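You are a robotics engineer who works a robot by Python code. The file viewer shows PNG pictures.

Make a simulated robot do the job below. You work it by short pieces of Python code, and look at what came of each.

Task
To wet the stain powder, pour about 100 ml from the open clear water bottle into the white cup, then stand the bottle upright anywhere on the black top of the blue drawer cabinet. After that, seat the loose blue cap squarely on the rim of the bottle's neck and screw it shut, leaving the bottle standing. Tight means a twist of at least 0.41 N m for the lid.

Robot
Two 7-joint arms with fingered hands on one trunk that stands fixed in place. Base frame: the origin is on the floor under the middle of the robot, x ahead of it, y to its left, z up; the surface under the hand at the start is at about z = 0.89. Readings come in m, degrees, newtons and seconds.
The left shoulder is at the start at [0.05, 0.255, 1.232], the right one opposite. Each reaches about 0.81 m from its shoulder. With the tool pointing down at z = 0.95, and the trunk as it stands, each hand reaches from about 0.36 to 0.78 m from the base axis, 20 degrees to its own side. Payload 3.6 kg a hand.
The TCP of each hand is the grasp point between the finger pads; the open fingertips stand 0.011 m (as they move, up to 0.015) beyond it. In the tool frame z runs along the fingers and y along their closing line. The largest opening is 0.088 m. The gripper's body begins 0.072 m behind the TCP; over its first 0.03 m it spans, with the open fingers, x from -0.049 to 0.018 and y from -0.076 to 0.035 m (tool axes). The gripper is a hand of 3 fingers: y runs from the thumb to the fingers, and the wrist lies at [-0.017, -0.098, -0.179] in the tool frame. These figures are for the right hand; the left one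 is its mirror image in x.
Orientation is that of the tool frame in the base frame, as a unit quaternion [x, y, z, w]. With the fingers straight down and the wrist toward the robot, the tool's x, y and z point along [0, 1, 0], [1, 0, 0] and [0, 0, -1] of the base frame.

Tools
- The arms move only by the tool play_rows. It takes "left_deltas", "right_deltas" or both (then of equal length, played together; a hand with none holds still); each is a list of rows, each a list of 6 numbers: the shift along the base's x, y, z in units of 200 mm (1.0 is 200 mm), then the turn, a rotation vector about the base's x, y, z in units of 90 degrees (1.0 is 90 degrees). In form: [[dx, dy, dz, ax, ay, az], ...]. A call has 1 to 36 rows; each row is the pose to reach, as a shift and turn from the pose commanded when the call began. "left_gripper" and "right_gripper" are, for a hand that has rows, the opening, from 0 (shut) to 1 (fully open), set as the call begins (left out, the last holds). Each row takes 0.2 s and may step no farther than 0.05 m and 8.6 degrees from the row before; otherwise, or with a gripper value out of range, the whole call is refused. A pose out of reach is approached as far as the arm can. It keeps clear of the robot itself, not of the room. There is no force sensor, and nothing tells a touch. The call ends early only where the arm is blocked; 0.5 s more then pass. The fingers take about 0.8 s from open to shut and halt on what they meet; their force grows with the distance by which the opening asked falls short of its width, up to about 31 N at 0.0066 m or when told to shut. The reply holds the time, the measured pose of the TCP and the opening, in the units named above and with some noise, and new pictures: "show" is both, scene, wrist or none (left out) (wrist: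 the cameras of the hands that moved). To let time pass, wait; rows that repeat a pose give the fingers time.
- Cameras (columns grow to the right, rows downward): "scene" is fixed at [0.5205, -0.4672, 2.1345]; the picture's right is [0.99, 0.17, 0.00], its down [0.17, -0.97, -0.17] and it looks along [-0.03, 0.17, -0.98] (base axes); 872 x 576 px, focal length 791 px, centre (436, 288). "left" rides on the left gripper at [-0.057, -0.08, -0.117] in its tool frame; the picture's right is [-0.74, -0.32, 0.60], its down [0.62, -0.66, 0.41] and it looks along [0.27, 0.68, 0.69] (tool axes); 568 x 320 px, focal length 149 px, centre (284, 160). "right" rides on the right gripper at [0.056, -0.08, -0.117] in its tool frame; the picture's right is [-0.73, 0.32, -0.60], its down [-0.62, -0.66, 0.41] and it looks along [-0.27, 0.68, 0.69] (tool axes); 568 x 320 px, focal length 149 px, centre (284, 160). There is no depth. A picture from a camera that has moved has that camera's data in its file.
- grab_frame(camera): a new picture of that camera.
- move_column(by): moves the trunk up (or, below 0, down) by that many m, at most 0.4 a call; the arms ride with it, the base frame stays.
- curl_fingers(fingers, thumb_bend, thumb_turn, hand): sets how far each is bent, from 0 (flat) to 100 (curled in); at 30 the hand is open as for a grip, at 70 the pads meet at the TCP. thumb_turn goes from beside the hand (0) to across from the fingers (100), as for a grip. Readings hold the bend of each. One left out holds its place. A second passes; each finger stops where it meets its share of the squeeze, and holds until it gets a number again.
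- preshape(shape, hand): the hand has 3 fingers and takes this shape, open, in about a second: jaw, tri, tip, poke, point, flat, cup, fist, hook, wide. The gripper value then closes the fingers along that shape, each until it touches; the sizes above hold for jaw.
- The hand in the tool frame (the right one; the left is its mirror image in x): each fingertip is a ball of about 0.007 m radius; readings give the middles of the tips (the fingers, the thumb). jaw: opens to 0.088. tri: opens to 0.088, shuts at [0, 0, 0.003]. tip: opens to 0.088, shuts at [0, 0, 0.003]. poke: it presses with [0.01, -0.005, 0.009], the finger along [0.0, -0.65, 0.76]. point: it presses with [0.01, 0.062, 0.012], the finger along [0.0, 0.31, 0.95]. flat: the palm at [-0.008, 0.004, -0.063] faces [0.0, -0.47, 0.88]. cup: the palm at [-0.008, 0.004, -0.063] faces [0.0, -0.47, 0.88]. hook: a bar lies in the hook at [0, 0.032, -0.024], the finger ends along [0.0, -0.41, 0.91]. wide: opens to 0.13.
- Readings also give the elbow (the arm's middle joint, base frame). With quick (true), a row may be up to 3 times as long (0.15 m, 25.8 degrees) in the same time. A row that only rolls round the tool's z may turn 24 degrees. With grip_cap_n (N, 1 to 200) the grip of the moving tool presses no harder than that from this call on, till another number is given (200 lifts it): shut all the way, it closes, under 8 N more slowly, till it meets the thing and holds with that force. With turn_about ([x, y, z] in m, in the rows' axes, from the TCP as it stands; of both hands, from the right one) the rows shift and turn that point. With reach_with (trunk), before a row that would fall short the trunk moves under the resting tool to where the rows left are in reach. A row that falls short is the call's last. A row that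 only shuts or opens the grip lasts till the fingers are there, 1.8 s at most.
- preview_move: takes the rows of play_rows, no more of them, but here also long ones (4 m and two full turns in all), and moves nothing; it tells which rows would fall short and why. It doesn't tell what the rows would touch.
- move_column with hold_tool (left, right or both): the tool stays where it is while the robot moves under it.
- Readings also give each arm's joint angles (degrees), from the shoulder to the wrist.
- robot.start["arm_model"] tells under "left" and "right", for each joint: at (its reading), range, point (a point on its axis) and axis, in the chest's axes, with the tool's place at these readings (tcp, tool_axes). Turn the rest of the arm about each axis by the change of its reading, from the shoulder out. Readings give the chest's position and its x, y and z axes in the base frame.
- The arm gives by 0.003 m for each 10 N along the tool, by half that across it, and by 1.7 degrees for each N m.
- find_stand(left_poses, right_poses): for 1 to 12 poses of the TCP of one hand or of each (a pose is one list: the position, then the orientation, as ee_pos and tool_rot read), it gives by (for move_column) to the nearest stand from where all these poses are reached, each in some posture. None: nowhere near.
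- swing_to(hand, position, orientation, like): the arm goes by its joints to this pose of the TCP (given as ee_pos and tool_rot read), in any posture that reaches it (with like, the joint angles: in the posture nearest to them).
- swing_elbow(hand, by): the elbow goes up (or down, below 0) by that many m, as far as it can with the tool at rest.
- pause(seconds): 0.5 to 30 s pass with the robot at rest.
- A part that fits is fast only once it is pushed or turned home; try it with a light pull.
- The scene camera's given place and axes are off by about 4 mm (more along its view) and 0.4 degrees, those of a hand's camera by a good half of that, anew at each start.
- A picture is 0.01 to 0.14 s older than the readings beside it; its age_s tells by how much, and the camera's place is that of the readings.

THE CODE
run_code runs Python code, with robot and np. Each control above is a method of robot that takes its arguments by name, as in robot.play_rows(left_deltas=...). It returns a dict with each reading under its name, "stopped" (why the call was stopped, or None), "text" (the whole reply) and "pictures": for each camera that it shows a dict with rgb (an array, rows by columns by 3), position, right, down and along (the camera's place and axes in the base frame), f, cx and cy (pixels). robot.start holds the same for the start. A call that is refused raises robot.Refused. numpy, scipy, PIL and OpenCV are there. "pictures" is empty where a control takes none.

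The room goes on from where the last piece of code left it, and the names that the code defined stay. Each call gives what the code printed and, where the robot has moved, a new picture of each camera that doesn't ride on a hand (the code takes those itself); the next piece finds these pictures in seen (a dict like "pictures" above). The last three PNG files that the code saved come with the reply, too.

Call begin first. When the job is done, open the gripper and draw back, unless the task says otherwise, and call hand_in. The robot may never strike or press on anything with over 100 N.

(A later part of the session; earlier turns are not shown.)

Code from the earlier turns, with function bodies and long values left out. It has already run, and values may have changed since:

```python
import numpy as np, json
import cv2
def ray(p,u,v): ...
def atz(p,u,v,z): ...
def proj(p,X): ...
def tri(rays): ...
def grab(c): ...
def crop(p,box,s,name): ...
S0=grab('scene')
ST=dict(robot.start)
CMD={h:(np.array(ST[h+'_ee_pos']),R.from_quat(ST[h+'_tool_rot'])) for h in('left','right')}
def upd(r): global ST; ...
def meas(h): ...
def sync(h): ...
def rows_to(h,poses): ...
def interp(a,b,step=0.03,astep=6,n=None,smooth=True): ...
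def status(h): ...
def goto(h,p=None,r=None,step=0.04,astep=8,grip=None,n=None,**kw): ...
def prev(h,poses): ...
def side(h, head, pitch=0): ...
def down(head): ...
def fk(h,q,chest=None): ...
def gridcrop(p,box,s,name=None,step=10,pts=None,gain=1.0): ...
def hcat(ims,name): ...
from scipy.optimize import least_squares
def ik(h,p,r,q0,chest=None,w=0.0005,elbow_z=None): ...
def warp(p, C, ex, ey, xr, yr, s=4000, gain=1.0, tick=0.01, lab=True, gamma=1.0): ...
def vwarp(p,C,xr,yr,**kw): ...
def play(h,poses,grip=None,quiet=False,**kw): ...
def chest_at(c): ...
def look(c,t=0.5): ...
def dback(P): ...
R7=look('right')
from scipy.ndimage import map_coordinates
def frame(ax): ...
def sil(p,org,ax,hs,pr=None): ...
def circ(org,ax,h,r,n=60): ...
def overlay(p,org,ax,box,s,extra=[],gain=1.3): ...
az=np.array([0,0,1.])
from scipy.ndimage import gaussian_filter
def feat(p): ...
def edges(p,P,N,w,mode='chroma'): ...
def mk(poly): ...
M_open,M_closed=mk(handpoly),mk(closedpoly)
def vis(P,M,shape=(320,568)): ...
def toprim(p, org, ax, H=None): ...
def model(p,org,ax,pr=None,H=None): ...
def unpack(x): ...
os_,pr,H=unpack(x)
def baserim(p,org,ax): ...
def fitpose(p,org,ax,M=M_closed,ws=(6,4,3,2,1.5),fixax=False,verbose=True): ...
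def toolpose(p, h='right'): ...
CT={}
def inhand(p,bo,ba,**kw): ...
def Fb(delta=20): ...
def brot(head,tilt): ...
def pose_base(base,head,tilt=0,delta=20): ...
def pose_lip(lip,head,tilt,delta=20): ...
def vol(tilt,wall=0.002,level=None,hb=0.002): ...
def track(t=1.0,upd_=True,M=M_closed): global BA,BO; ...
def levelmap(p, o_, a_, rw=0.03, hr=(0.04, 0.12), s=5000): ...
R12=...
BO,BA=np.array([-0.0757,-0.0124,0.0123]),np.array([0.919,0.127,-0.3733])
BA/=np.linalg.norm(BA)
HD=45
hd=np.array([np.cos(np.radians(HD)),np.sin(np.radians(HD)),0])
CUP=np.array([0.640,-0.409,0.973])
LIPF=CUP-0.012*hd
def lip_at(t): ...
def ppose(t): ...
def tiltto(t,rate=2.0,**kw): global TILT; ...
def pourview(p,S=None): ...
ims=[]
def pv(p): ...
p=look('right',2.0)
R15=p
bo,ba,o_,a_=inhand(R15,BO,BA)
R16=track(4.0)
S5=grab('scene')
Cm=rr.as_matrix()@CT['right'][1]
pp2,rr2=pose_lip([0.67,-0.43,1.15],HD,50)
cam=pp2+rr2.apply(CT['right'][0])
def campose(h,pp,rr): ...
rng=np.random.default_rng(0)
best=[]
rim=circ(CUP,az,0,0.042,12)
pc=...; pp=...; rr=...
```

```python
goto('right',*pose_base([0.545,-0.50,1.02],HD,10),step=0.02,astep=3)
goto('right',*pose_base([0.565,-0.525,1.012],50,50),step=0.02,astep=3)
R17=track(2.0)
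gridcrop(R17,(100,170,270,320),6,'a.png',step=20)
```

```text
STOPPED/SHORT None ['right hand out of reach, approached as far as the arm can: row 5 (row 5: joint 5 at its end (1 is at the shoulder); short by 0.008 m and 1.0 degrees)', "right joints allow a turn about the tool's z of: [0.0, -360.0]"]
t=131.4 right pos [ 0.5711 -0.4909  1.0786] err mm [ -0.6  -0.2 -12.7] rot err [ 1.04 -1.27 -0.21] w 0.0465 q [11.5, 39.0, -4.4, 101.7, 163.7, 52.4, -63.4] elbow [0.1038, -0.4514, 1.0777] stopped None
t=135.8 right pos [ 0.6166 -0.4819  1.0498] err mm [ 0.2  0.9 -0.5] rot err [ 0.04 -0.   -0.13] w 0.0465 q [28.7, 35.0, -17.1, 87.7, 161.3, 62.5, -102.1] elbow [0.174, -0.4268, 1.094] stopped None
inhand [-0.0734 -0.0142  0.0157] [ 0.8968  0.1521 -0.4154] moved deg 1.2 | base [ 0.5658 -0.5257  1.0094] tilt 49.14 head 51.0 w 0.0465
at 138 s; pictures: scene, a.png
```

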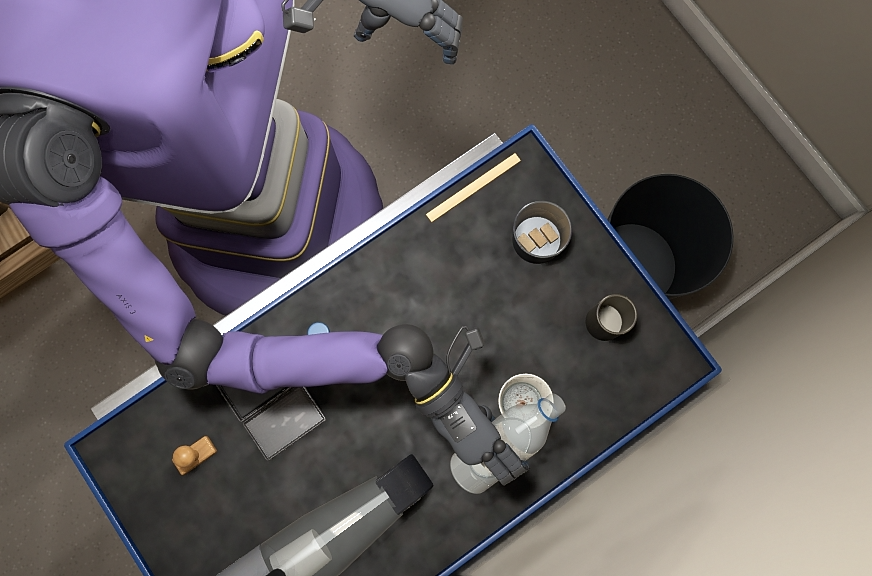

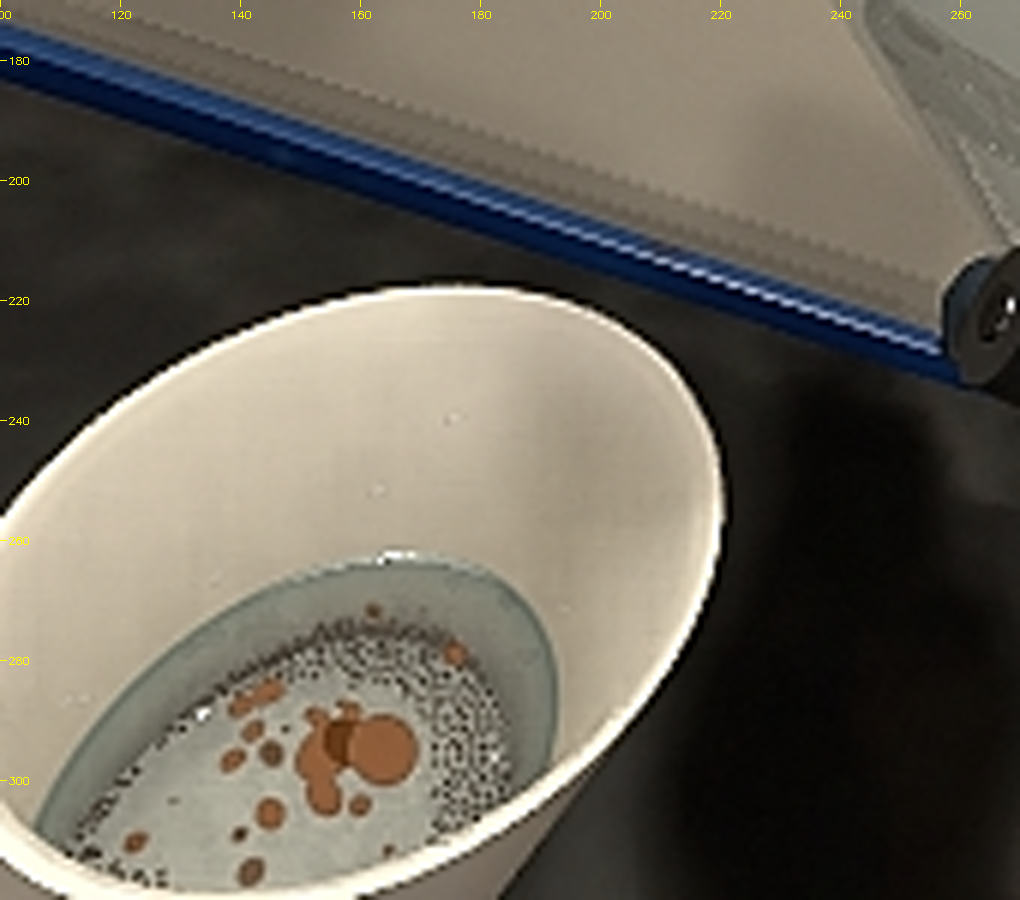

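```python
def ringedge(p,C,r,z,angs,w,sign,F='lum'):
    feat(p);th=np.radians(angs);X=np.c_[C[0]+r*np.cos(th),C[1]+r*np.sin(th),np.full(len(th),z)]
    P=proj(p,X);t=np.gradient(P,axis=0);N=np.c_[t[:,1],-t[:,0]];N/=np.linalg.norm(N,axis=1)[:,None]
    N*=np.sign((N*(proj(p,X+1e-4*np.c_[np.cos(th),np.sin(th),0*th])-P)).sum(1))[:,None]
    tt=np.arange(-w,w+.01,0.2);Q=P[:,None]+tt[None,:,None]*N[:,None]-0.5
    im=gaussian_filter(p['rgb'].astype(float).mean(2),0.6) if F=='lum' else p['feat']
    g=sign*np.gradient(map_coordinates(im,[Q[...,1],Q[...,0]],order=1,mode='nearest'),axis=1)
    E=P+tt[gaussian_filter(g,(0,1.5)).argmax(1)][:,None]*N
    return E[vis(E,None,p['rgb'].shape[:2])]
def onz(p,E,z): return np.array([atz(p,u,v,z) for u,v in E])
def cupfit(p,zw0,floor=None):
    E=ringedge(p,CUP,0.041,0.973,np.arange(-150,60,5),7,-1)
    out={}
    def f(x): return np.linalg.norm(onz(p,E,x[2])[:,:2]-x[:2],axis=1)-RRIM
    s=least_squares(f,CUP,loss='cauchy',f_scale=3e-4);C=s.x;print('rim',C,np.median(np.abs(s.fun)))
    x=np.array([0.031,zw0])
    for w in(8,4,2):
        W=ringedge(p,C,x[0],x[1],np.arange(-125,45,5),w,1,'chroma')
        s=least_squares(lambda x:np.linalg.norm(onz(p,W,x[1])[:,:2]-C[:2],axis=1)-x[0],x,loss='cauchy',f_scale=3e-4);x=s.x
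    print('water r,z',x,'below rim',C[2]-x[1],np.median(np.abs(s.fun)))
    pts=[(E,(255,0,0)),(W,(0,0,255))]
    if floor is not None:
        s=least_squares(lambda y:np.linalg.norm(onz(p,floor,y[1])[:,:2]-C[:2],axis=1)-y[0],[0.027,0.89]);print('floor r,z',s.x,'below rim',C[2]-s.x[1],np.median(np.abs(s.fun)));y=s.x
        print('vol',np.pi*(x[1]-y[1])*(x[0]**2+x[0]*y[0]+y[0]**2)/3*1e6)
        pts.append((proj(p,circ([C[0],C[1],0],az,y[1],y[0])),(0,255,0)))
    return C,x,pts
E=ringedge(S0,[0.6434,-0.4077],0.041,0.973,np.arange(0,360,6),4,-1);X=onz(S0,E,0.973)
s=least_squares(lambda x:np.linalg.norm(X[:,:2]-x[:2],axis=1)-x[2],[0.643,-0.408,0.04]);print('scene rim',s.x);RRIM=s.x[2]
fl=np.array([(75,845),(110,790),(160,735),(210,697),(270,655),(330,628),(380,618),(430,632),(470,665),(497,715),(510,770)])/6+[100,170]
C,x,pts=cupfit(R17,0.915,fl)
gridcrop(R17,(80,200,240,320),5,'a.png',step=20,pts=pts)
```

```text
scene rim [ 0.643  -0.4074  0.0402]
rim [ 0.6377 -0.4111  0.9745] 0.0001344165777339701
water r,z [0.0302 0.9195] below rim 0.05492178895598565 0.0002201267202341893
floor r,z [0.0264 0.9049] below rim 0.06959406444144667 0.0006457770635400345
vol 36.97031106818863
at 138 s; pictures: a.png
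```

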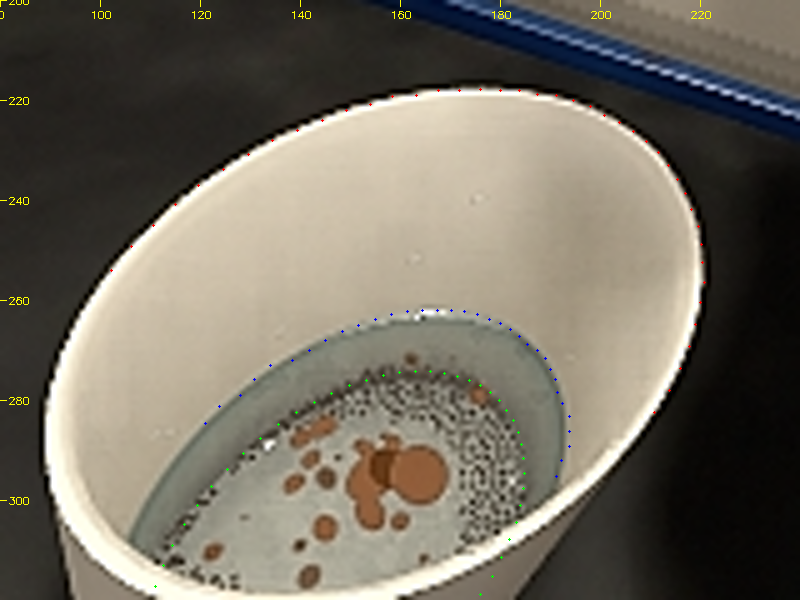

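```python
CUP=np.array([0.639,-0.410,0.973]); LIPF=CUP-0.012*hd
goto('right',*ppose(60),step=0.015,astep=2); TILT=60
r=tiltto(74,rate=1.5); p=track(1.0)
r=tiltto(81,rate=1.0); p=track(1.0)
r=tiltto(84,rate=0.7); p=track(1.0,upd_=False)
hcat(pourview(p,grab('scene')),'a.png')
```

```text
t=140.0 right pos [ 0.5606 -0.5034  0.9964] err mm [ 0.2  0.8 -0.3] rot err [ 0.38 -0.22  0.23] w 0.0465 q [20.6, 36.5, -18.3, 90.1, 154.0, 68.8, -100.9] elbow [0.1437, -0.4323, 1.0785] stopped None
t=142.9 right pos [ 0.5596 -0.5048  0.9821] err mm [ 0.6  1.5 -0.2] rot err [ 0.22 -0.27  0.31] w 0.0465 q [24.3, 35.4, -24.0, 85.1, 149.8, 72.8, -108.8] elbow [0.1588, -0.4242, 1.0809] stopped None
inhand [-0.0733 -0.0154  0.0148] [ 0.8984  0.1625 -0.408 ] moved deg 0.74 | base [ 0.4977 -0.5493  0.9719] tilt 73.83 head 44.6 w 0.0465
t=146.4 right pos [ 0.5567 -0.5089  0.9797] err mm [-0.6 -0.   0.1] rot err [ 0.36 -0.05  0.09] w 0.0465 q [25.5, 35.6, -26.3, 83.6, 148.6, 74.3, -113.4] elbow [0.1609, -0.4282, 1.0849] stopped None
inhand [-0.0732 -0.015   0.0142] [ 0.9032  0.1638 -0.3968] moved deg 0.7 | base [ 0.4937 -0.5538  0.9791] tilt 81.26 head 44.7 w 0.0465
t=149.4 right pos [ 0.556  -0.5098  0.9842] err mm [-0.2 -0.7 -0.6] rot err [ 0.24 -0.23  0.09] w 0.0465 q [26.1, 35.8, -27.1, 83.8, 148.2, 75.1, -115.7] elbow [0.1657, -0.4265, 1.0846] stopped None
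inhand [-0.0733 -0.0148  0.014 ] [ 0.9042  0.1628 -0.3949] moved deg 0.14 | base [ 0.4946 -0.5538  0.9884] tilt 83.97 head 45.1 w 0.0465
at 151 s; pictures: scene, a.png
```

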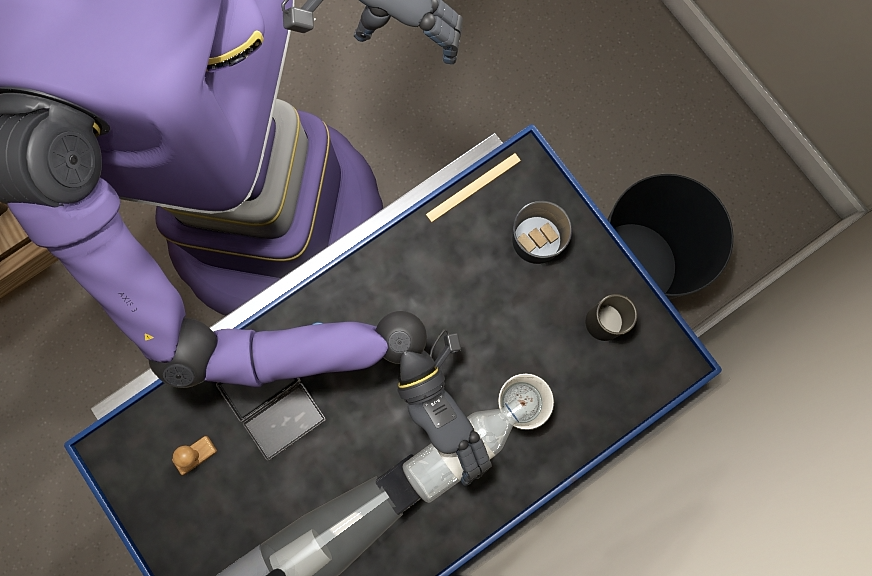

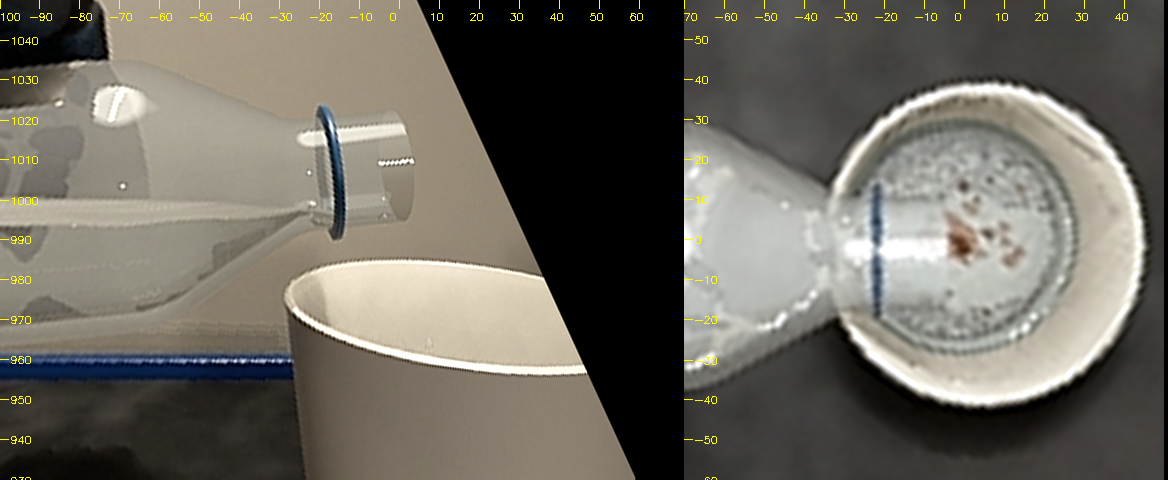

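```python
ims=[]
tiltto(86.4,rate=0.5,quiet=True); ims.append(pv(look('right',0.5)))
ims.append(pv(look('right',2.0)))
p=look('right',2.0); ims.append(pv(p)); R18=p
tiltto(78,rate=1.5,quiet=True); upd(robot.pause(seconds=1.5))
bo,ba,o_,a_=inhand(R18,BO,BA);print('tilt at last pour picture',np.degrees(np.arccos(a_[2])))
hcat(ims,'a.png')
tiltto(58,rate=3)
goto('right',*pose_base([0.565,-0.525,1.012],50,50),step=0.02,astep=3)
R19=track(2.0)
C,x,pts=cupfit(R19,0.929)
goto('right',*ppose(45),step=0.02,astep=3);TILT=45
tiltto(0,rate=3); R20=track(4.0); print(ST['right_fingertips'])
hcat([levelmap(R20,R20['o'],R20['a']),gridcrop(R19,(80,200,240,320),3,step=20,pts=pts)],'b.png')
```

```text
fit med 0.208 n 79
tilt at last pour picture 88.21140530395213
t=167.4 right pos [ 0.5599 -0.5031  0.998 ] err mm [-0.3  1.  -0.6] rot err [ 0.14 -0.21  0.2 ] w 0.0465 q [19.0, 36.5, -16.6, 91.3, 153.8, 66.7, -99.5] elbow [0.1377, -0.4313, 1.0771] stopped None
t=169.0 right pos [ 0.6156 -0.484   1.0492] err mm [ 0.2 -1.1 -1.2] rot err [ 0.38  0.06 -0.  ] w 0.0465 q [28.4, 34.9, -16.3, 87.8, 161.4, 62.0, -102.9] elbow [0.1764, -0.4243, 1.0907] stopped None
inhand [-0.073  -0.0147  0.0158] [ 0.895   0.1593 -0.4167] moved deg 1.26 | base [ 0.5644 -0.5262  1.0107] tilt 48.85 head 50.9 w 0.0465
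rim [ 0.6369 -0.411   0.9761] 9.580967137899285e-05
water r,z [0.0314 0.9311] below rim 0.04494692162447733 0.00018449523650441654
t=173.3 right pos [ 0.5607 -0.5017  1.008 ] err mm [-0.6  0.  -0.8] rot err [0.03 0.04 0.07] w 0.0465 q [16.3, 35.6, -11.3, 93.9, 156.6, 63.2, -93.2] elbow [0.1243, -0.4307, 1.0721] stopped None
t=178.1 right pos [ 0.5662 -0.4887  1.0154] err mm [-0.6  0.8 -0.9] rot err [-0.15 -0.07  0.24] w 0.0465 q [7.3, 25.2, 5.0, 93.3, 155.8, 35.6, -62.9] elbow [0.0883, -0.3895, 1.0372] stopped None
inhand [-0.0737 -0.0146  0.0145] [ 0.9001  0.156  -0.4069] moved deg 0.66 | base [ 0.5488 -0.4903  0.9413] tilt 0.81 head 47.1 w 0.0465
[[0.01, 0.03, 0.0043], [-0.0094, 0.03, 0.0039], [0.0019, -0.0336, 0.002]]
at 182 s; pictures: scene, a.png, b.png
```

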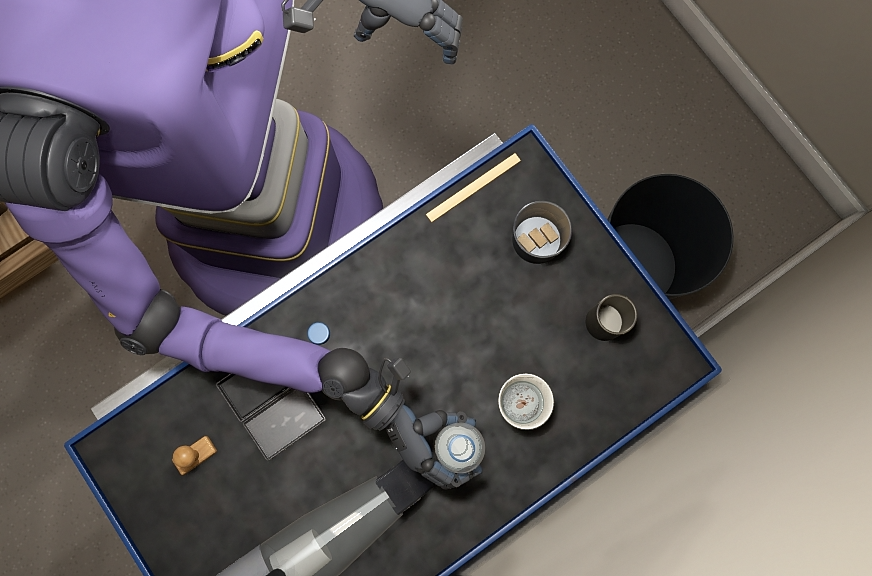

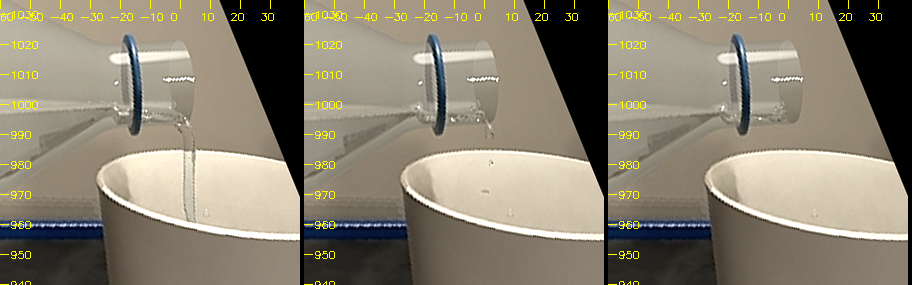

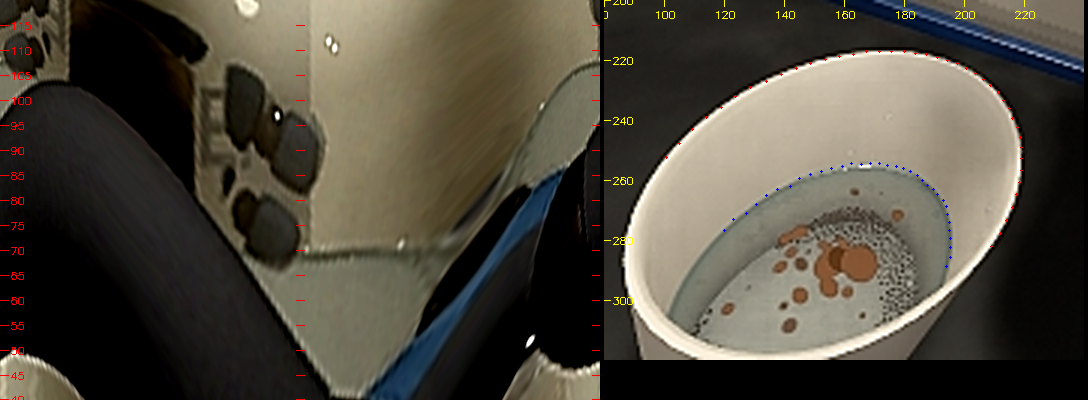

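```python
S6=grab('scene')
oo=R20['o']; zsh=oo[2]+0.12
E=ringedge(S6,[oo[0]+0.005,oo[1]+0.003],0.0325,zsh,np.arange(0,360,5),3,-1);X=onz(S6,E,zsh)
s=least_squares(lambda x:np.linalg.norm(X[:,:2]-x[:2],axis=1)-x[2],[oo[0],oo[1],0.032],loss='cauchy',f_scale=2e-4);print('scene shoulder',s.x,np.median(np.abs(s.fun)))
E0=ringedge(S0,[0.6193,-0.5303],0.0325,1.005,np.arange(-110,45,5),2.5,-1);X=onz(S0,E0,1.005)
s=least_squares(lambda x:np.linalg.norm(X[:,:2]-x[:2],axis=1)-x[2],[0.619,-0.53,0.032],loss='cauchy',f_scale=2e-4);print('scene shoulder0',s.x,np.median(np.abs(s.fun)))
def hw(p,o_,a_,h):
    c=o_+a_*h;d=c-p['position'];d[2]=0;d/=np.linalg.norm(d)
    im=warp(p,c,[d[1],-d[0],0],d,(-0.04,0.02),(-0.04,0.04),s=7000,gain=1.0);im=np.clip((im.astype(float)-70)*2.4,0,255).astype(np.uint8)
    for rr_,col in((0.030,(255,0,0)),(0.0323,(0,0,255))):
        for t in np.radians(np.arange(0,360,6)): cv2.circle(im,(int((0.04+rr_*np.cos(t))*7000),int((0.04-rr_*np.sin(t))*7000)),1,col,-1)
    return im
o7,a7=fitpose(R7,os_[0],az,M=M_open,fixax=True);print(o7)
hcat([hw(R7,o7,a7,0.1005),hw(R12,R12['o'],R12['a'],0.1005),hw(R20,R20['o'],R20['a'],0.0685)],'a.png')
```

```text
scene shoulder [ 0.557  -0.4878  0.0332] 0.00036085955042389553
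scene shoulder0 [ 0.6201 -0.5307  0.0332] 0.00017303275176187155
fit med 0.029 n 107
[ 0.6118 -0.5318  0.8854]
at 182 s; pictures: a.png
```

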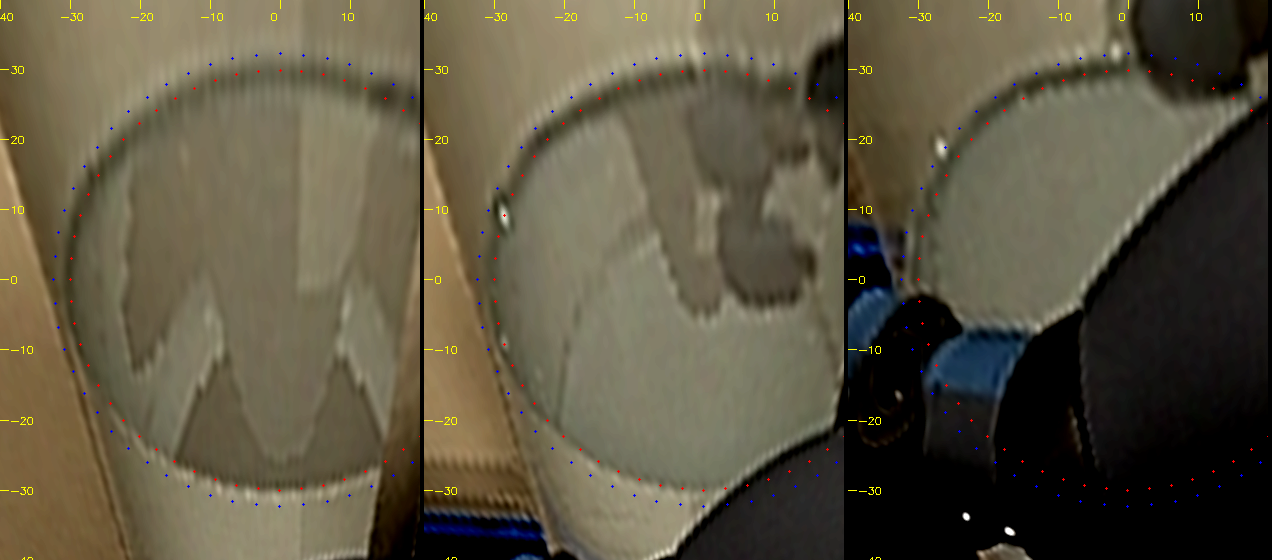

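```python
PL=np.array([0.495,-0.22,0])
print('can',atz(S0,542,230,0.94),'dark cup',atz(S0,616,315,0.96))
path=interp(CMD['right'],pose_base([0.505,-0.41,0.95],55),0.03,5)
path+=interp(path[-1],pose_base(PL+[0,0,0.94],75),0.03,5)
path+=interp(path[-1],pose_base(PL+[0,0,0.885],75),0.03,5)
print(len(path));prev('right',path)
q=ST['right_joint angles']
for p,r in path[::3]+[path[-1]]:
    q,e,pts=ik('right',p,r,q);print(p,np.round(q),round(e,1),'elbow',pts[3],'wrist',pts[5])
for hdg in(-50,-70,-90):
    for q0 in([40,0,-30,60,-100,-40,0],[40,0,-30,60,80,40,100],[40,0,30,60,100,-40,100]):
        q,e,pts=ik('left',PL+[0,0,0.965],side('left',hdg,5),q0);print(hdg,np.round(q),round(e,1),'elbow',pts[3],'wrist',pts[5])
```

```text
can [ 0.6308 -0.1411  0.94  ] dark cup [ 0.7577 -0.2571  0.96  ]
18
every row is in reach
right fingertips at the last pose, as now bent (base frame): [[0.534, -0.227, 0.971], [0.53, -0.234, 0.953], [0.489, -0.184, 0.954]]
[ 0.5621 -0.4809  1.0172] [  7.  26.   4.  94. 157.  36. -63.] 0.0 elbow [ 0.0862 -0.3909  1.0354] wrist [ 0.3736 -0.4143  1.0611]
[ 0.5267 -0.4151  1.0237] [ -2.  26.   2. 107. 159.  37. -64.] 0.0 elbow [ 0.0436 -0.3926  1.0317] wrist [ 0.3305 -0.3753  1.0664]
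[ 0.5207 -0.3862  1.0235] [ -3.  26.  -0. 110. 159.  37. -65.] 0.0 elbow [ 0.0372 -0.3888  1.0297] wrist [ 0.3227 -0.357   1.066 ]
[ 0.5159 -0.3087  1.0196] [ -3.  23.  -7. 113. 158.  37. -67.] 0.0 elbow [ 0.0366 -0.3732  1.0228] wrist [ 0.3157 -0.3072  1.0621]
[ 0.5111 -0.2312  1.0156] [ -2.  20. -15. 114. 157.  36. -70.] 0.0 elbow [ 0.0433 -0.355   1.0161] wrist [ 0.3126 -0.2573  1.0581]
[ 0.5098 -0.2109  1.0003] [ -2.  18. -17. 111. 155.  33. -70.] 0.0 elbow [ 0.0423 -0.3439  1.0126] wrist [ 0.3124 -0.2441  1.0428]
[ 0.5098 -0.2109  0.9596] [ -3.  14. -14. 104. 149.  25. -68.] 0.0 elbow [ 0.0337 -0.3226  1.0069] wrist [ 0.3124 -0.2441  1.0021]
-50 [  40.  -23.  -90.   39.  -56.  -58. -161.] 8.2 elbow [0.2054 0.106  1.0961] wrist [ 0.3045 -0.1351  0.9702]
-50 [ 40. -23. -90.  39. 124.  58.  19.] 8.2 elbow [0.2054 0.106  1.0961] wrist [ 0.3045 -0.1351  0.9703]
-50 [ 40. -23. -90.  39. 124.  58.  19.] 8.2 elbow [0.2054 0.106  1.0961] wrist [ 0.3045 -0.1351  0.9703]
-70 [  23.  -23.  -41.   46. -126.  -17. -147.] 0.0 elbow [0.1549 0.1151 1.0593] wrist [ 0.3416 -0.0845  0.964 ]
-70 [ 23. -23. -41.  46.  54.  17.  33.] 0.0 elbow [0.155  0.1151 1.0593] wrist [ 0.3415 -0.0846  0.964 ]
-70 [ 23. -23. -41.  46.  54.  17.  33.] 0.0 elbow [0.155  0.1151 1.0593] wrist [ 0.3415 -0.0846  0.964 ]
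-90 [  38.  -13.  -62.   41. -162.  -14.  -85.] 0.0 elbow [0.2194 0.1571 1.0792] wrist [ 0.3971 -0.0402  0.964 ]
-90 [ 43. -12. -76.  41.  49.  18.  78.] 0.0 elbow [0.2357 0.1643 1.0899] wrist [ 0.3971 -0.0403  0.9639]
-90 [ 28. -23. -27.  41. 117. -20. -40.] 0.0 elbow [0.1814 0.1208 1.0704] wrist [ 0.3971 -0.0403  0.964 ]
at 182 s; pictures: scene
```

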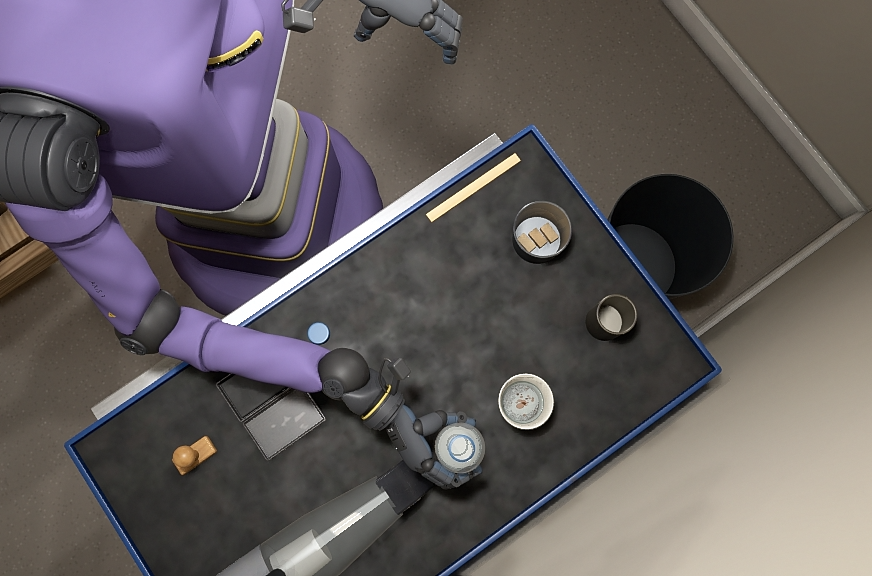

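```python
sync('left');print(CMD['left'][0],ST['left_joint angles'])
def pq(p,r): return [float(v) for v in np.r_[p,r.as_quat()]]
for P in([0.495,-0.22],[0.495,-0.19]):
  for hdg in(-70,-85,-100):
    f_=np.array([np.cos(np.radians(hdg)),np.sin(np.radians(hdg)),0])
    pg_=np.array([P[0],P[1],0.96])+0.012*f_
    r=robot.find_stand(left_poses=[pq(pg_,side('left',hdg,5)),pq(pg_-0.08*f_+[0,0,0.03],side('left',hdg,5))],right_poses=[pq([P[0],P[1],1.075],down(a)) for a in(-10,50,110)])
    print(P,hdg,r['text'][:200])
hdg=-85;f_=np.array([np.cos(np.radians(hdg)),np.sin(np.radians(hdg)),0]);pg_=PL+[0,0,0.96]+0.012*f_
prev('left',[(np.array([0.5,-0.03,1.15]),side('left',hdg,30)),(pg_-0.08*f_+[0,0,0.03],side('left',hdg,5)),(pg_,side('left',hdg,5))])
```

```text
[ 0.4102 -0.0499  1.307 ] [100.9, 0.6, -65.6, 99.1, 62.9, -115.5, 86.0]
[0.495, -0.22] -70 by: -0.2
[0.495, -0.22] -85 by: -0.2
[0.495, -0.22] -100 by: -0.2
[0.495, -0.19] -70 by: -0.2
[0.495, -0.19] -85 by: -0.2
[0.495, -0.19] -100 by: -0.2
left hand would fall short: row 3 (row 3: the arm would meet the robot's body; short by 0.049 m and 0.0 degrees; the last pose is in reach with the trunk moved by -0.1 m; with reach_with the robot looks for a place from which the rows are in reach)
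left fingertips at the last pose, as now bent (base frame): [[0.546, -0.23, 0.972], [0.546, -0.228, 0.952], [0.445, -0.236, 0.962]]
at 182 s; pictures: scene
```

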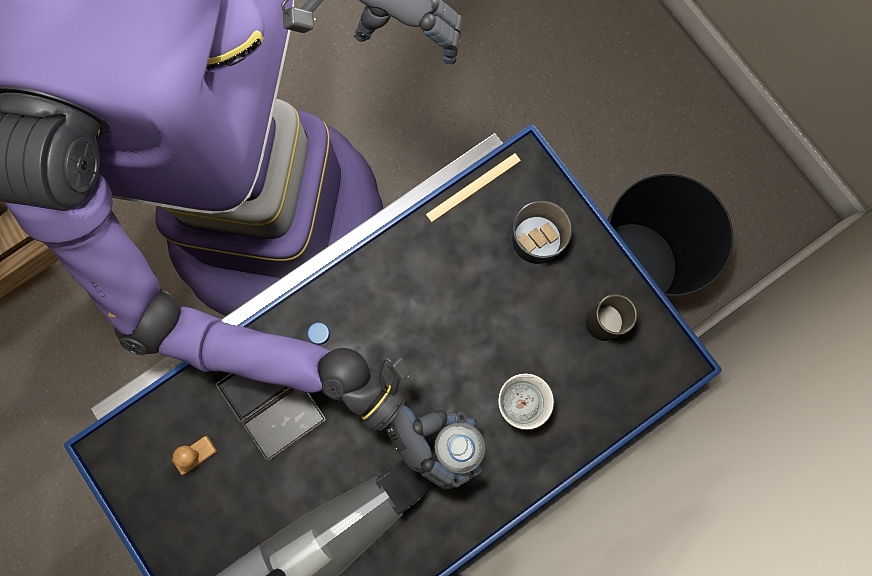

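```python
for P in([0.495,-0.22],[0.505,-0.18],[0.52,-0.2]):
  out=[]
  for hdg in(-55,-70,-85,-100):
    for pit in(5,):
      f_=np.array([np.cos(np.radians(hdg)),np.sin(np.radians(hdg)),0])
      pg_=np.array([P[0],P[1],0.965])+0.012*f_
      r=robot.find_stand(left_poses=[pq(pg_,side('left',hdg,pit)),pq(pg_-0.08*f_+[0,0,0.03],side('left',hdg,pit))])
      out.append((hdg,r['text']))
  r=robot.find_stand(right_poses=[pq([P[0],P[1],1.075],down(a)) for a in(-10,50,110)])
  print(P,out,'right',r['text'])
P=[0.505,-0.18]
for hdg in(-70,-85,-100):
    f_=np.array([np.cos(np.radians(hdg)),np.sin(np.radians(hdg)),0]);pg_=np.array([P[0],P[1],0.965])+0.012*f_
    prev('left',[(np.array([0.5,-0.03,1.15]),side('left',hdg,30)),(pg_-0.08*f_+[0,0,0.03],side('left',hdg,5)),(pg_,side('left',hdg,5))])
```

```text
[0.495, -0.22] [(-55, 'by: -0.2'), (-70, 'by: -0.2'), (-85, 'by: -0.2'), (-100, 'by: -0.2')] right by: -0.2
[0.505, -0.18] [(-55, 'by: -0.2'), (-70, 'by: -0.2'), (-85, 'by: -0.2'), (-100, 'by: -0.2')] right by: -0.2
[0.52, -0.2] [(-55, 'by: -0.2'), (-70, 'by: -0.2'), (-85, 'by: -0.2'), (-100, 'by: -0.2')] right by: -0.2
left hand would fall short: row 3 (row 3: the arm would meet the robot's body; short by 0.051 m and 0.0 degrees; another posture of the arm reaches the last pose; with reach_with the robot looks for a place from which the rows are in reach)
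left fingertips at the last pose, as now bent (base frame): [[0.558, -0.176, 0.977], [0.557, -0.175, 0.957], [0.461, -0.209, 0.967]]
left hand would fall short: row 3 (row 3: the arm would meet the robot's body; short by 0.004 m and 0.0 degrees; another posture of the arm reaches the last pose; with reach_with the robot looks for a place from which the rows are in reach)
left fingertips at the last pose, as now bent (base frame): [[0.556, -0.19, 0.977], [0.556, -0.188, 0.957], [0.455, -0.196, 0.967]]
every row is in reach
left fingertips at the last pose, as now bent (base frame): [[0.552, -0.203, 0.977], [0.552, -0.202, 0.957], [0.452, -0.183, 0.967]]
at 182 s; pictures: scene
```

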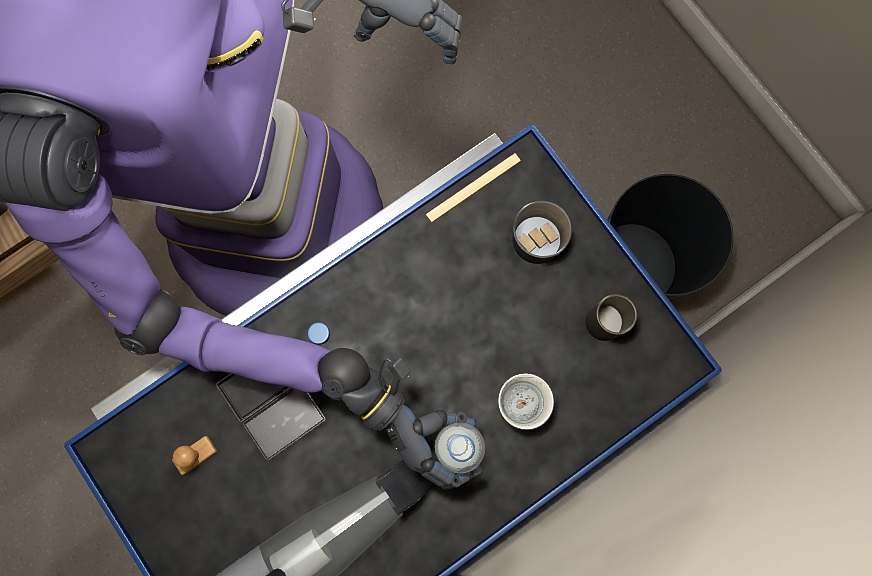

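```python
PL=np.array([0.503,-0.185,0])
path=interp(CMD['right'],pose_base([0.505,-0.41,0.95],55),0.02,4)
path+=interp(path[-1],pose_base(PL+[0,0,0.935],75),0.02,4)
play('right',path)
p=track(1.0)
goto('right',*pose_base(PL+[0,0,0.905],75),step=0.01)
R21=track(1.5); L1=grab('left')
hcat([overlay(R21,R21['o'],R21['a'],(170,20,420,320),2),gridcrop(L1,(330,60,568,320),2,step=40)],'a.png')
```

```text
t=188.3 right pos [ 0.5164 -0.1749  1.0081] err mm [-1.4  1.  -1.5] rot err [ 0.19 -0.09 -0.18] w 0.0465 q [0.5, 14.0, -20.2, 111.5, 150.3, 37.0, -69.9] elbow [0.0541, -0.3199, 1.0092] stopped None
inhand [-0.0739 -0.0147  0.0148] [ 0.8993  0.1535 -0.4095] moved deg 0.21 | base [ 0.5008 -0.1846  0.9331] tilt 0.3 head -165.1 w 0.0465
t=190.8 right pos [ 0.5178 -0.1747  0.9781] err mm [-0.2  1.3 -1.7] rot err [ 0.19 -0.3  -0.13] w 0.0465 q [-0.1, 13.2, -20.3, 106.1, 145.1, 32.1, -64.7] elbow [0.0515, -0.3147, 1.0062] stopped None
inhand [-0.0741 -0.0149  0.0145] [ 0.8998  0.1536 -0.4084] moved deg 0.07 | base [ 0.502  -0.1844  0.9036] tilt 0.27 head -170.5 w 0.0465
at 192 s; pictures: scene, a.png
```

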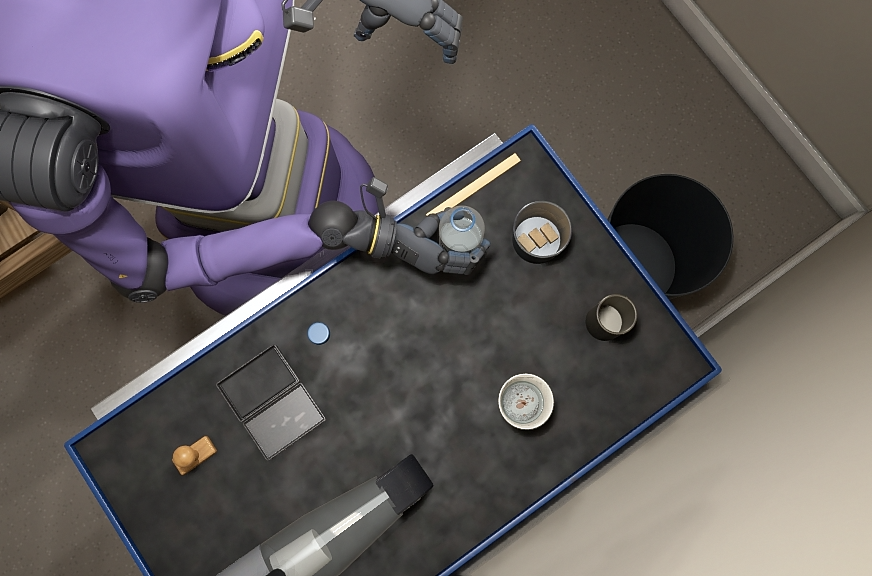

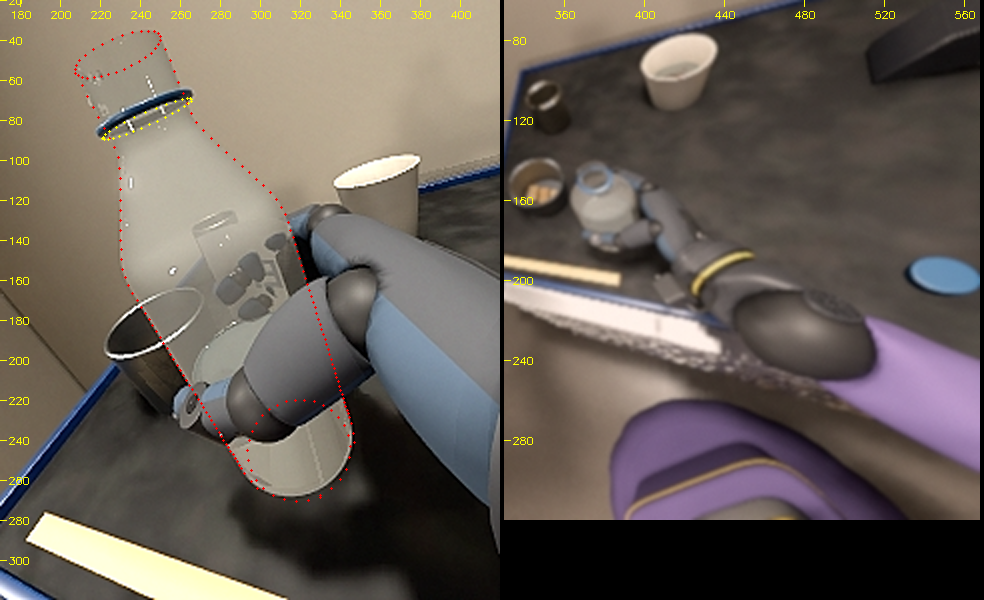

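```python
for z in(0.890,0.887,0.8845,0.8825):
    goto('right',*pose_base(PL+[0,0,z],75),n=5)
    p=track(0.5,upd_=False)
```

```text
t=193.5 right pos [ 0.5184 -0.1755  0.9633] err mm [ 0.1  0.5 -1.6] rot err [ 0.14 -0.25 -0.12] w 0.0465 q [-0.7, 11.8, -19.5, 103.3, 142.3, 29.2, -62.9] elbow [0.0462, -0.308, 1.0021] stopped None
inhand [-0.074  -0.015   0.0143] [ 0.8998  0.1562 -0.4075] moved deg 0.16 | base [ 0.5015 -0.1845  0.8894] tilt 0.11 head -71.6 w 0.0465
t=195.1 right pos [ 0.5188 -0.1751  0.9605] err mm [ 0.5  0.9 -1.4] rot err [ 0.08 -0.26 -0.04] w 0.0465 q [0.2, 14.1, -21.7, 102.6, 140.0, 30.2, -58.1] elbow [0.0497, -0.318, 1.0083] stopped None
inhand [-0.074  -0.015   0.0143] [ 0.8998  0.1566 -0.4073] moved deg 0.18 | base [ 0.5025 -0.1851  0.8868] tilt 0.15 head -97.4 w 0.0465
t=196.7 right pos [ 0.5191 -0.1751  0.9599] err mm [0.8 0.9 0.5] rot err [ 0.12 -0.35 -0.05] w 0.0465 q [0.1, 13.8, -21.6, 102.2, 139.4, 29.8, -57.8] elbow [0.0522, -0.3205, 1.0077] stopped None
inhand [-0.0738 -0.0151  0.0139] [ 0.9018  0.1566 -0.4028] moved deg 0.39 | base [ 0.5024 -0.1845  0.8852] tilt 0.15 head 57.5 w 0.0465
t=198.3 right pos [ 0.5192 -0.1751  0.9596] err mm [0.9 0.9 2.2] rot err [ 0.17 -0.5  -0.03] w 0.0465 q [0.1, 13.7, -21.6, 102.1, 139.2, 29.6, -57.7] elbow [0.051, -0.3175, 1.0064] stopped None
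inhand [-0.0737 -0.0152  0.0137] [ 0.9023  0.1579 -0.4012] moved deg 0.51 | base [ 0.5024 -0.1845  0.885 ] tilt 0.2 head 58.9 w 0.0465
at 199 s; pictures: scene
```

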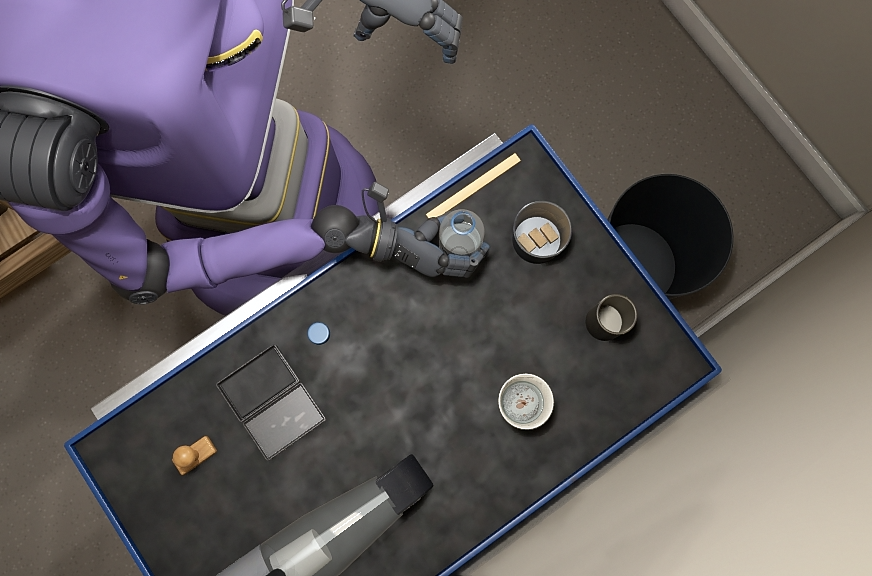

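```python
goto('right',*pose_base(PL+[0,0,0.884],75),n=3)
play('right',[CMD['right']]*3,grip=0.0,grip_cap_n=8)
play('right',[CMD['right']]*3,grip=0.70)
play('right',[CMD['right']]*3,grip=0.82)
play('right',[CMD['right']]*3,grip=1.0,grip_cap_n=200)
R22=track(1.0,upd_=False,M=M_open); print(ST['right_fingertips'])
hcat([overlay(R22,R22['o'],R22['a'],(170,20,420,320),2),gridcrop(grab('scene'),(400,180,520,300),5,step=40)],'a.png')
```

```text
t=199.5 right pos [ 0.5192 -0.1751  0.9596] err mm [0.9 0.9 0.7] rot err [ 0.12 -0.35 -0.05] w 0.0465 q [0.1, 13.8, -21.6, 102.1, 139.3, 29.8, -57.8] elbow [0.051, -0.3175, 1.0064] stopped None
t=200.6 right pos [ 0.5179 -0.1763  0.9594] err mm [-0.4 -0.3  0.5] rot err [ 0.21 -0.31  0.01] w 0.0495 q [0.2, 13.9, -21.7, 102.2, 139.6, 29.9, -57.8] elbow [0.0495, -0.3189, 1.0071] stopped None
t=202.1 right pos [ 0.518  -0.1754  0.9571] err mm [-0.3  0.6 -1.8] rot err [ 0.23 -0.21 -0.06] w 0.0612 q [0.1, 13.7, -21.6, 102.0, 139.4, 29.8, -57.7] elbow [0.0491, -0.3153, 1.0088] stopped None
t=203.1 right pos [ 0.5182 -0.1756  0.9572] err mm [-0.1  0.4 -1.7] rot err [ 0.23 -0.21 -0.06] w 0.0735 q [0.1, 13.8, -21.6, 102.0, 139.4, 29.8, -57.7] elbow [0.0491, -0.3153, 1.0088] stopped None
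t=208.7 right pos [ 0.5181 -0.1756  0.9571] err mm [-0.2  0.4 -1.8] rot err [ 0.23 -0.21 -0.06] w 0.082 q [0.1, 13.8, -21.6, 102.0, 139.4, 29.8, -57.7] elbow [0.0491, -0.3153, 1.0088] stopped None
inhand [-0.0727 -0.013   0.0139] [ 0.9017  0.154  -0.4041] moved deg 0.27 | base [ 0.5037 -0.1866  0.8861] tilt 0.08 head 18.2 w 0.082
[[0.0105, 0.0515, 0.0042], [-0.0106, 0.0505, 0.0036], [-0.0003, -0.0507, 0.0012]]
at 210 s; pictures: scene, a.png
```

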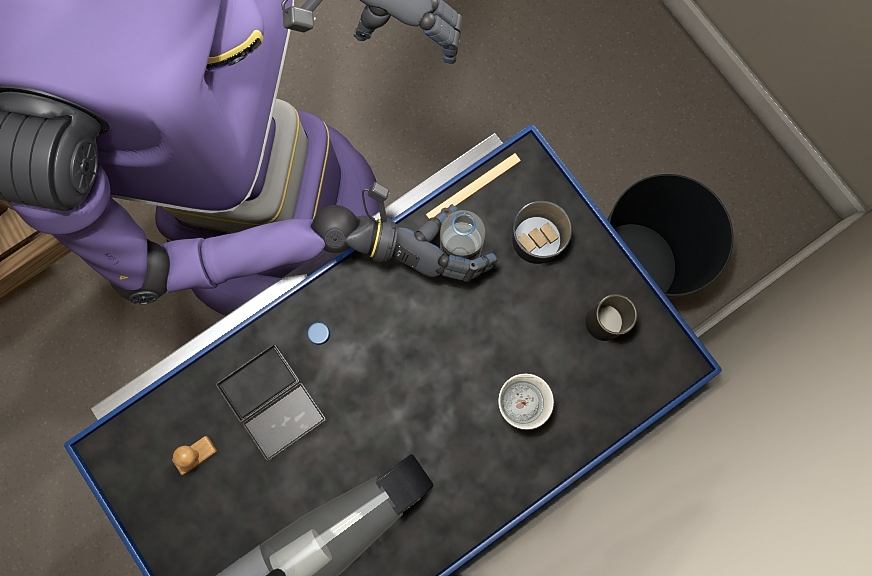

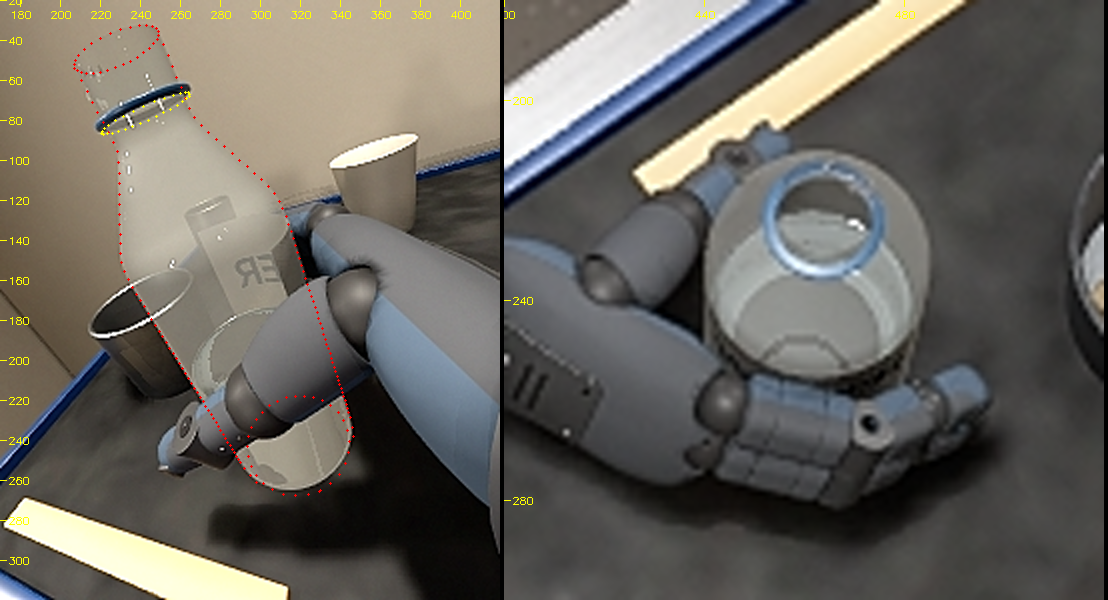

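```python
p0,r0=CMD['right'];zt=r0.apply([0,0,1.])
goto('right',p0-zt*0.075,r0,step=0.012)
R23=look('right');o_,a_=fitpose(R23,R22['o'],az,M=M_open,fixax=True);print(o_)
goto('right',CMD['right'][0]+[-0.01,-0.06,0.03],r0,step=0.02)
BT=np.array([0.504,-0.186,1.075])
for c in(0.08,0.02):
    ch=chest_at(c)
    q=[30,80,-20,100,100,-70,30]
    for a in(0,-30,-60,0,30,60,90,120,150):
        q,e,pts=ik('right',BT,down(a),q,ch);print(c,a,np.round(q),round(e,1),'elbow',pts[3],'wrist',pts[5])
    for a in(0,40):
        q,e,pts=ik('right',np.array([0.311,-0.352,0.895]),down(a),[30,80,-20,100,100,-70,30],ch);print('cap',a,np.round(q),round(e,1),'elbow',pts[3],'wrist',pts[5])
```

```text
t=212.1 right pos [ 0.4636 -0.2169  0.9894] err mm [-0.4  0.7 -0.1] rot err [ 0.23 -0.21 -0.06] w 0.082 q [-9.7, 24.1, -19.0, 117.5, 145.0, 34.0, -57.4] elbow [0.0026, -0.3749, 1.0258] stopped None
fit med 0.024 n 138
[ 0.5013 -0.1855  0.8851]
t=214.2 right pos [ 0.4533 -0.277   1.0188] err mm [-0.7  0.6 -0.7] rot err [ 0.23 -0.21 -0.06] w 0.082 q [-13.4, 37.4, -13.5, 123.3, 152.6, 34.6, -52.1] elbow [-0.0056, -0.4376, 1.0656] stopped None
0.08 0 [ 52.  37. -50. 113.  33. -91.  54.] 0.0 elbow [ 0.2479 -0.4254  1.1579] wrist [ 0.4062 -0.2028  1.254 ]
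0.08 -30 [  53.   28.  -52.  110.   20. -112.   77.] 0.0 elbow [ 0.2692 -0.3793  1.1448] wrist [ 0.4109 -0.1517  1.254 ]
0.08 -60 [  79.   27.  -83.   99.   48. -115.  123.] 0.0 elbow [ 0.3192 -0.3725  1.2494] wrist [ 0.4406 -0.1098  1.254 ]
0.08 0 [ 81.  46. -87. 113.  46. -75.  73.] 0.0 elbow [ 0.2699 -0.4578  1.2676] wrist [ 0.4062 -0.2028  1.254 ]
0.08 30 [ 81.  51. -87. 109.  62. -55.  35.] 0.0 elbow [ 0.2513 -0.4783  1.2722] wrist [ 0.4277 -0.2495  1.254 ]
0.08 60 [ 77.  49. -79.  98.  89. -54. -15.] 0.0 elbow [ 0.254  -0.4723  1.2573] wrist [ 0.4696 -0.2791  1.254 ]
0.08 90 [ 75.  42. -73.  83. 106. -71. -56.] 0.0 elbow [ 0.278  -0.4413  1.2445] wrist [ 0.5207 -0.2838  1.254 ]
0.08 120 [ 77.  31. -73.  66. 112. -91. -86.] 0.0 elbow [ 0.3092 -0.3932  1.2474] wrist [ 0.5674 -0.2624  1.254 ]
0.08 150 [  81.   21.  -77.   52.  109. -108. -115.] 0.0 elbow [ 0.3329 -0.3389  1.2592] wrist [ 0.597  -0.2205  1.254 ]
cap 0 [-29.  51.  -3. 127.  17. -53.  39.] 0.0 elbow [-0.0409 -0.4962  1.1291] wrist [ 0.2132 -0.3688  1.074 ]
cap 40 [ -2.  81. -40. 117.  57. -20.   0.] 0.0 elbow [ 0.0526 -0.5594  1.2435] wrist [ 0.2468 -0.4278  1.074 ]
0.02 0 [ 61.  38. -49. 117.  40. -99.  55.] 0.0 elbow [ 0.2753 -0.429   1.1294] wrist [ 0.4062 -0.2028  1.254 ]
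0.02 -30 [  70.   32.  -60.  113.   36. -115.   86.] 0.0 elbow [ 0.3043 -0.401   1.1527] wrist [ 0.4109 -0.1517  1.254 ]
0.02 -60 [  94.   29.  -90.  103.   62. -115.  128.] 0.0 elbow [ 0.3336 -0.3787  1.2526] wrist [ 0.4406 -0.1098  1.2541]
0.02 0 [ 95.  47. -91. 117.  55. -78.  74.] 0.0 elbow [ 0.2797 -0.4632  1.2564] wrist [ 0.4062 -0.2028  1.254 ]
0.02 30 [ 93.  53. -89. 113.  69. -59.  36.] 0.0 elbow [ 0.2588 -0.4846  1.2505] wrist [ 0.4277 -0.2495  1.254 ]
0.02 60 [ 87.  51. -81. 102.  94. -58. -12.] 0.0 elbow [ 0.2624 -0.4802  1.2324] wrist [ 0.4696 -0.2791  1.254 ]
0.02 90 [ 84.  44. -75.  87. 110. -73. -51.] 0.0 elbow [ 0.2873 -0.4514  1.2182] wrist [ 0.5207 -0.2838  1.254 ]
0.02 120 [ 85.  34. -74.  71. 116. -93. -81.] 0.0 elbow [ 0.3183 -0.4056  1.2185] wrist [ 0.5674 -0.2624  1.254 ]
0.02 150 [  88.   24.  -77.   58.  115. -111. -108.] 0.0 elbow [ 0.3418 -0.3546  1.2277] wrist [ 0.597  -0.2205  1.254 ]
cap 0 [  2.  89. -44. 138.   9. -49.  84.] 0.0 elbow [ 0.0655 -0.5663  1.2257] wrist [ 0.2132 -0.3688  1.074 ]
cap 40 [  9.  93. -48. 127.  55. -18.  11.] 0.0 elbow [ 0.0654 -0.5675  1.251 ] wrist [ 0.2469 -0.4278  1.074 ]
at 214 s; pictures: scene
```

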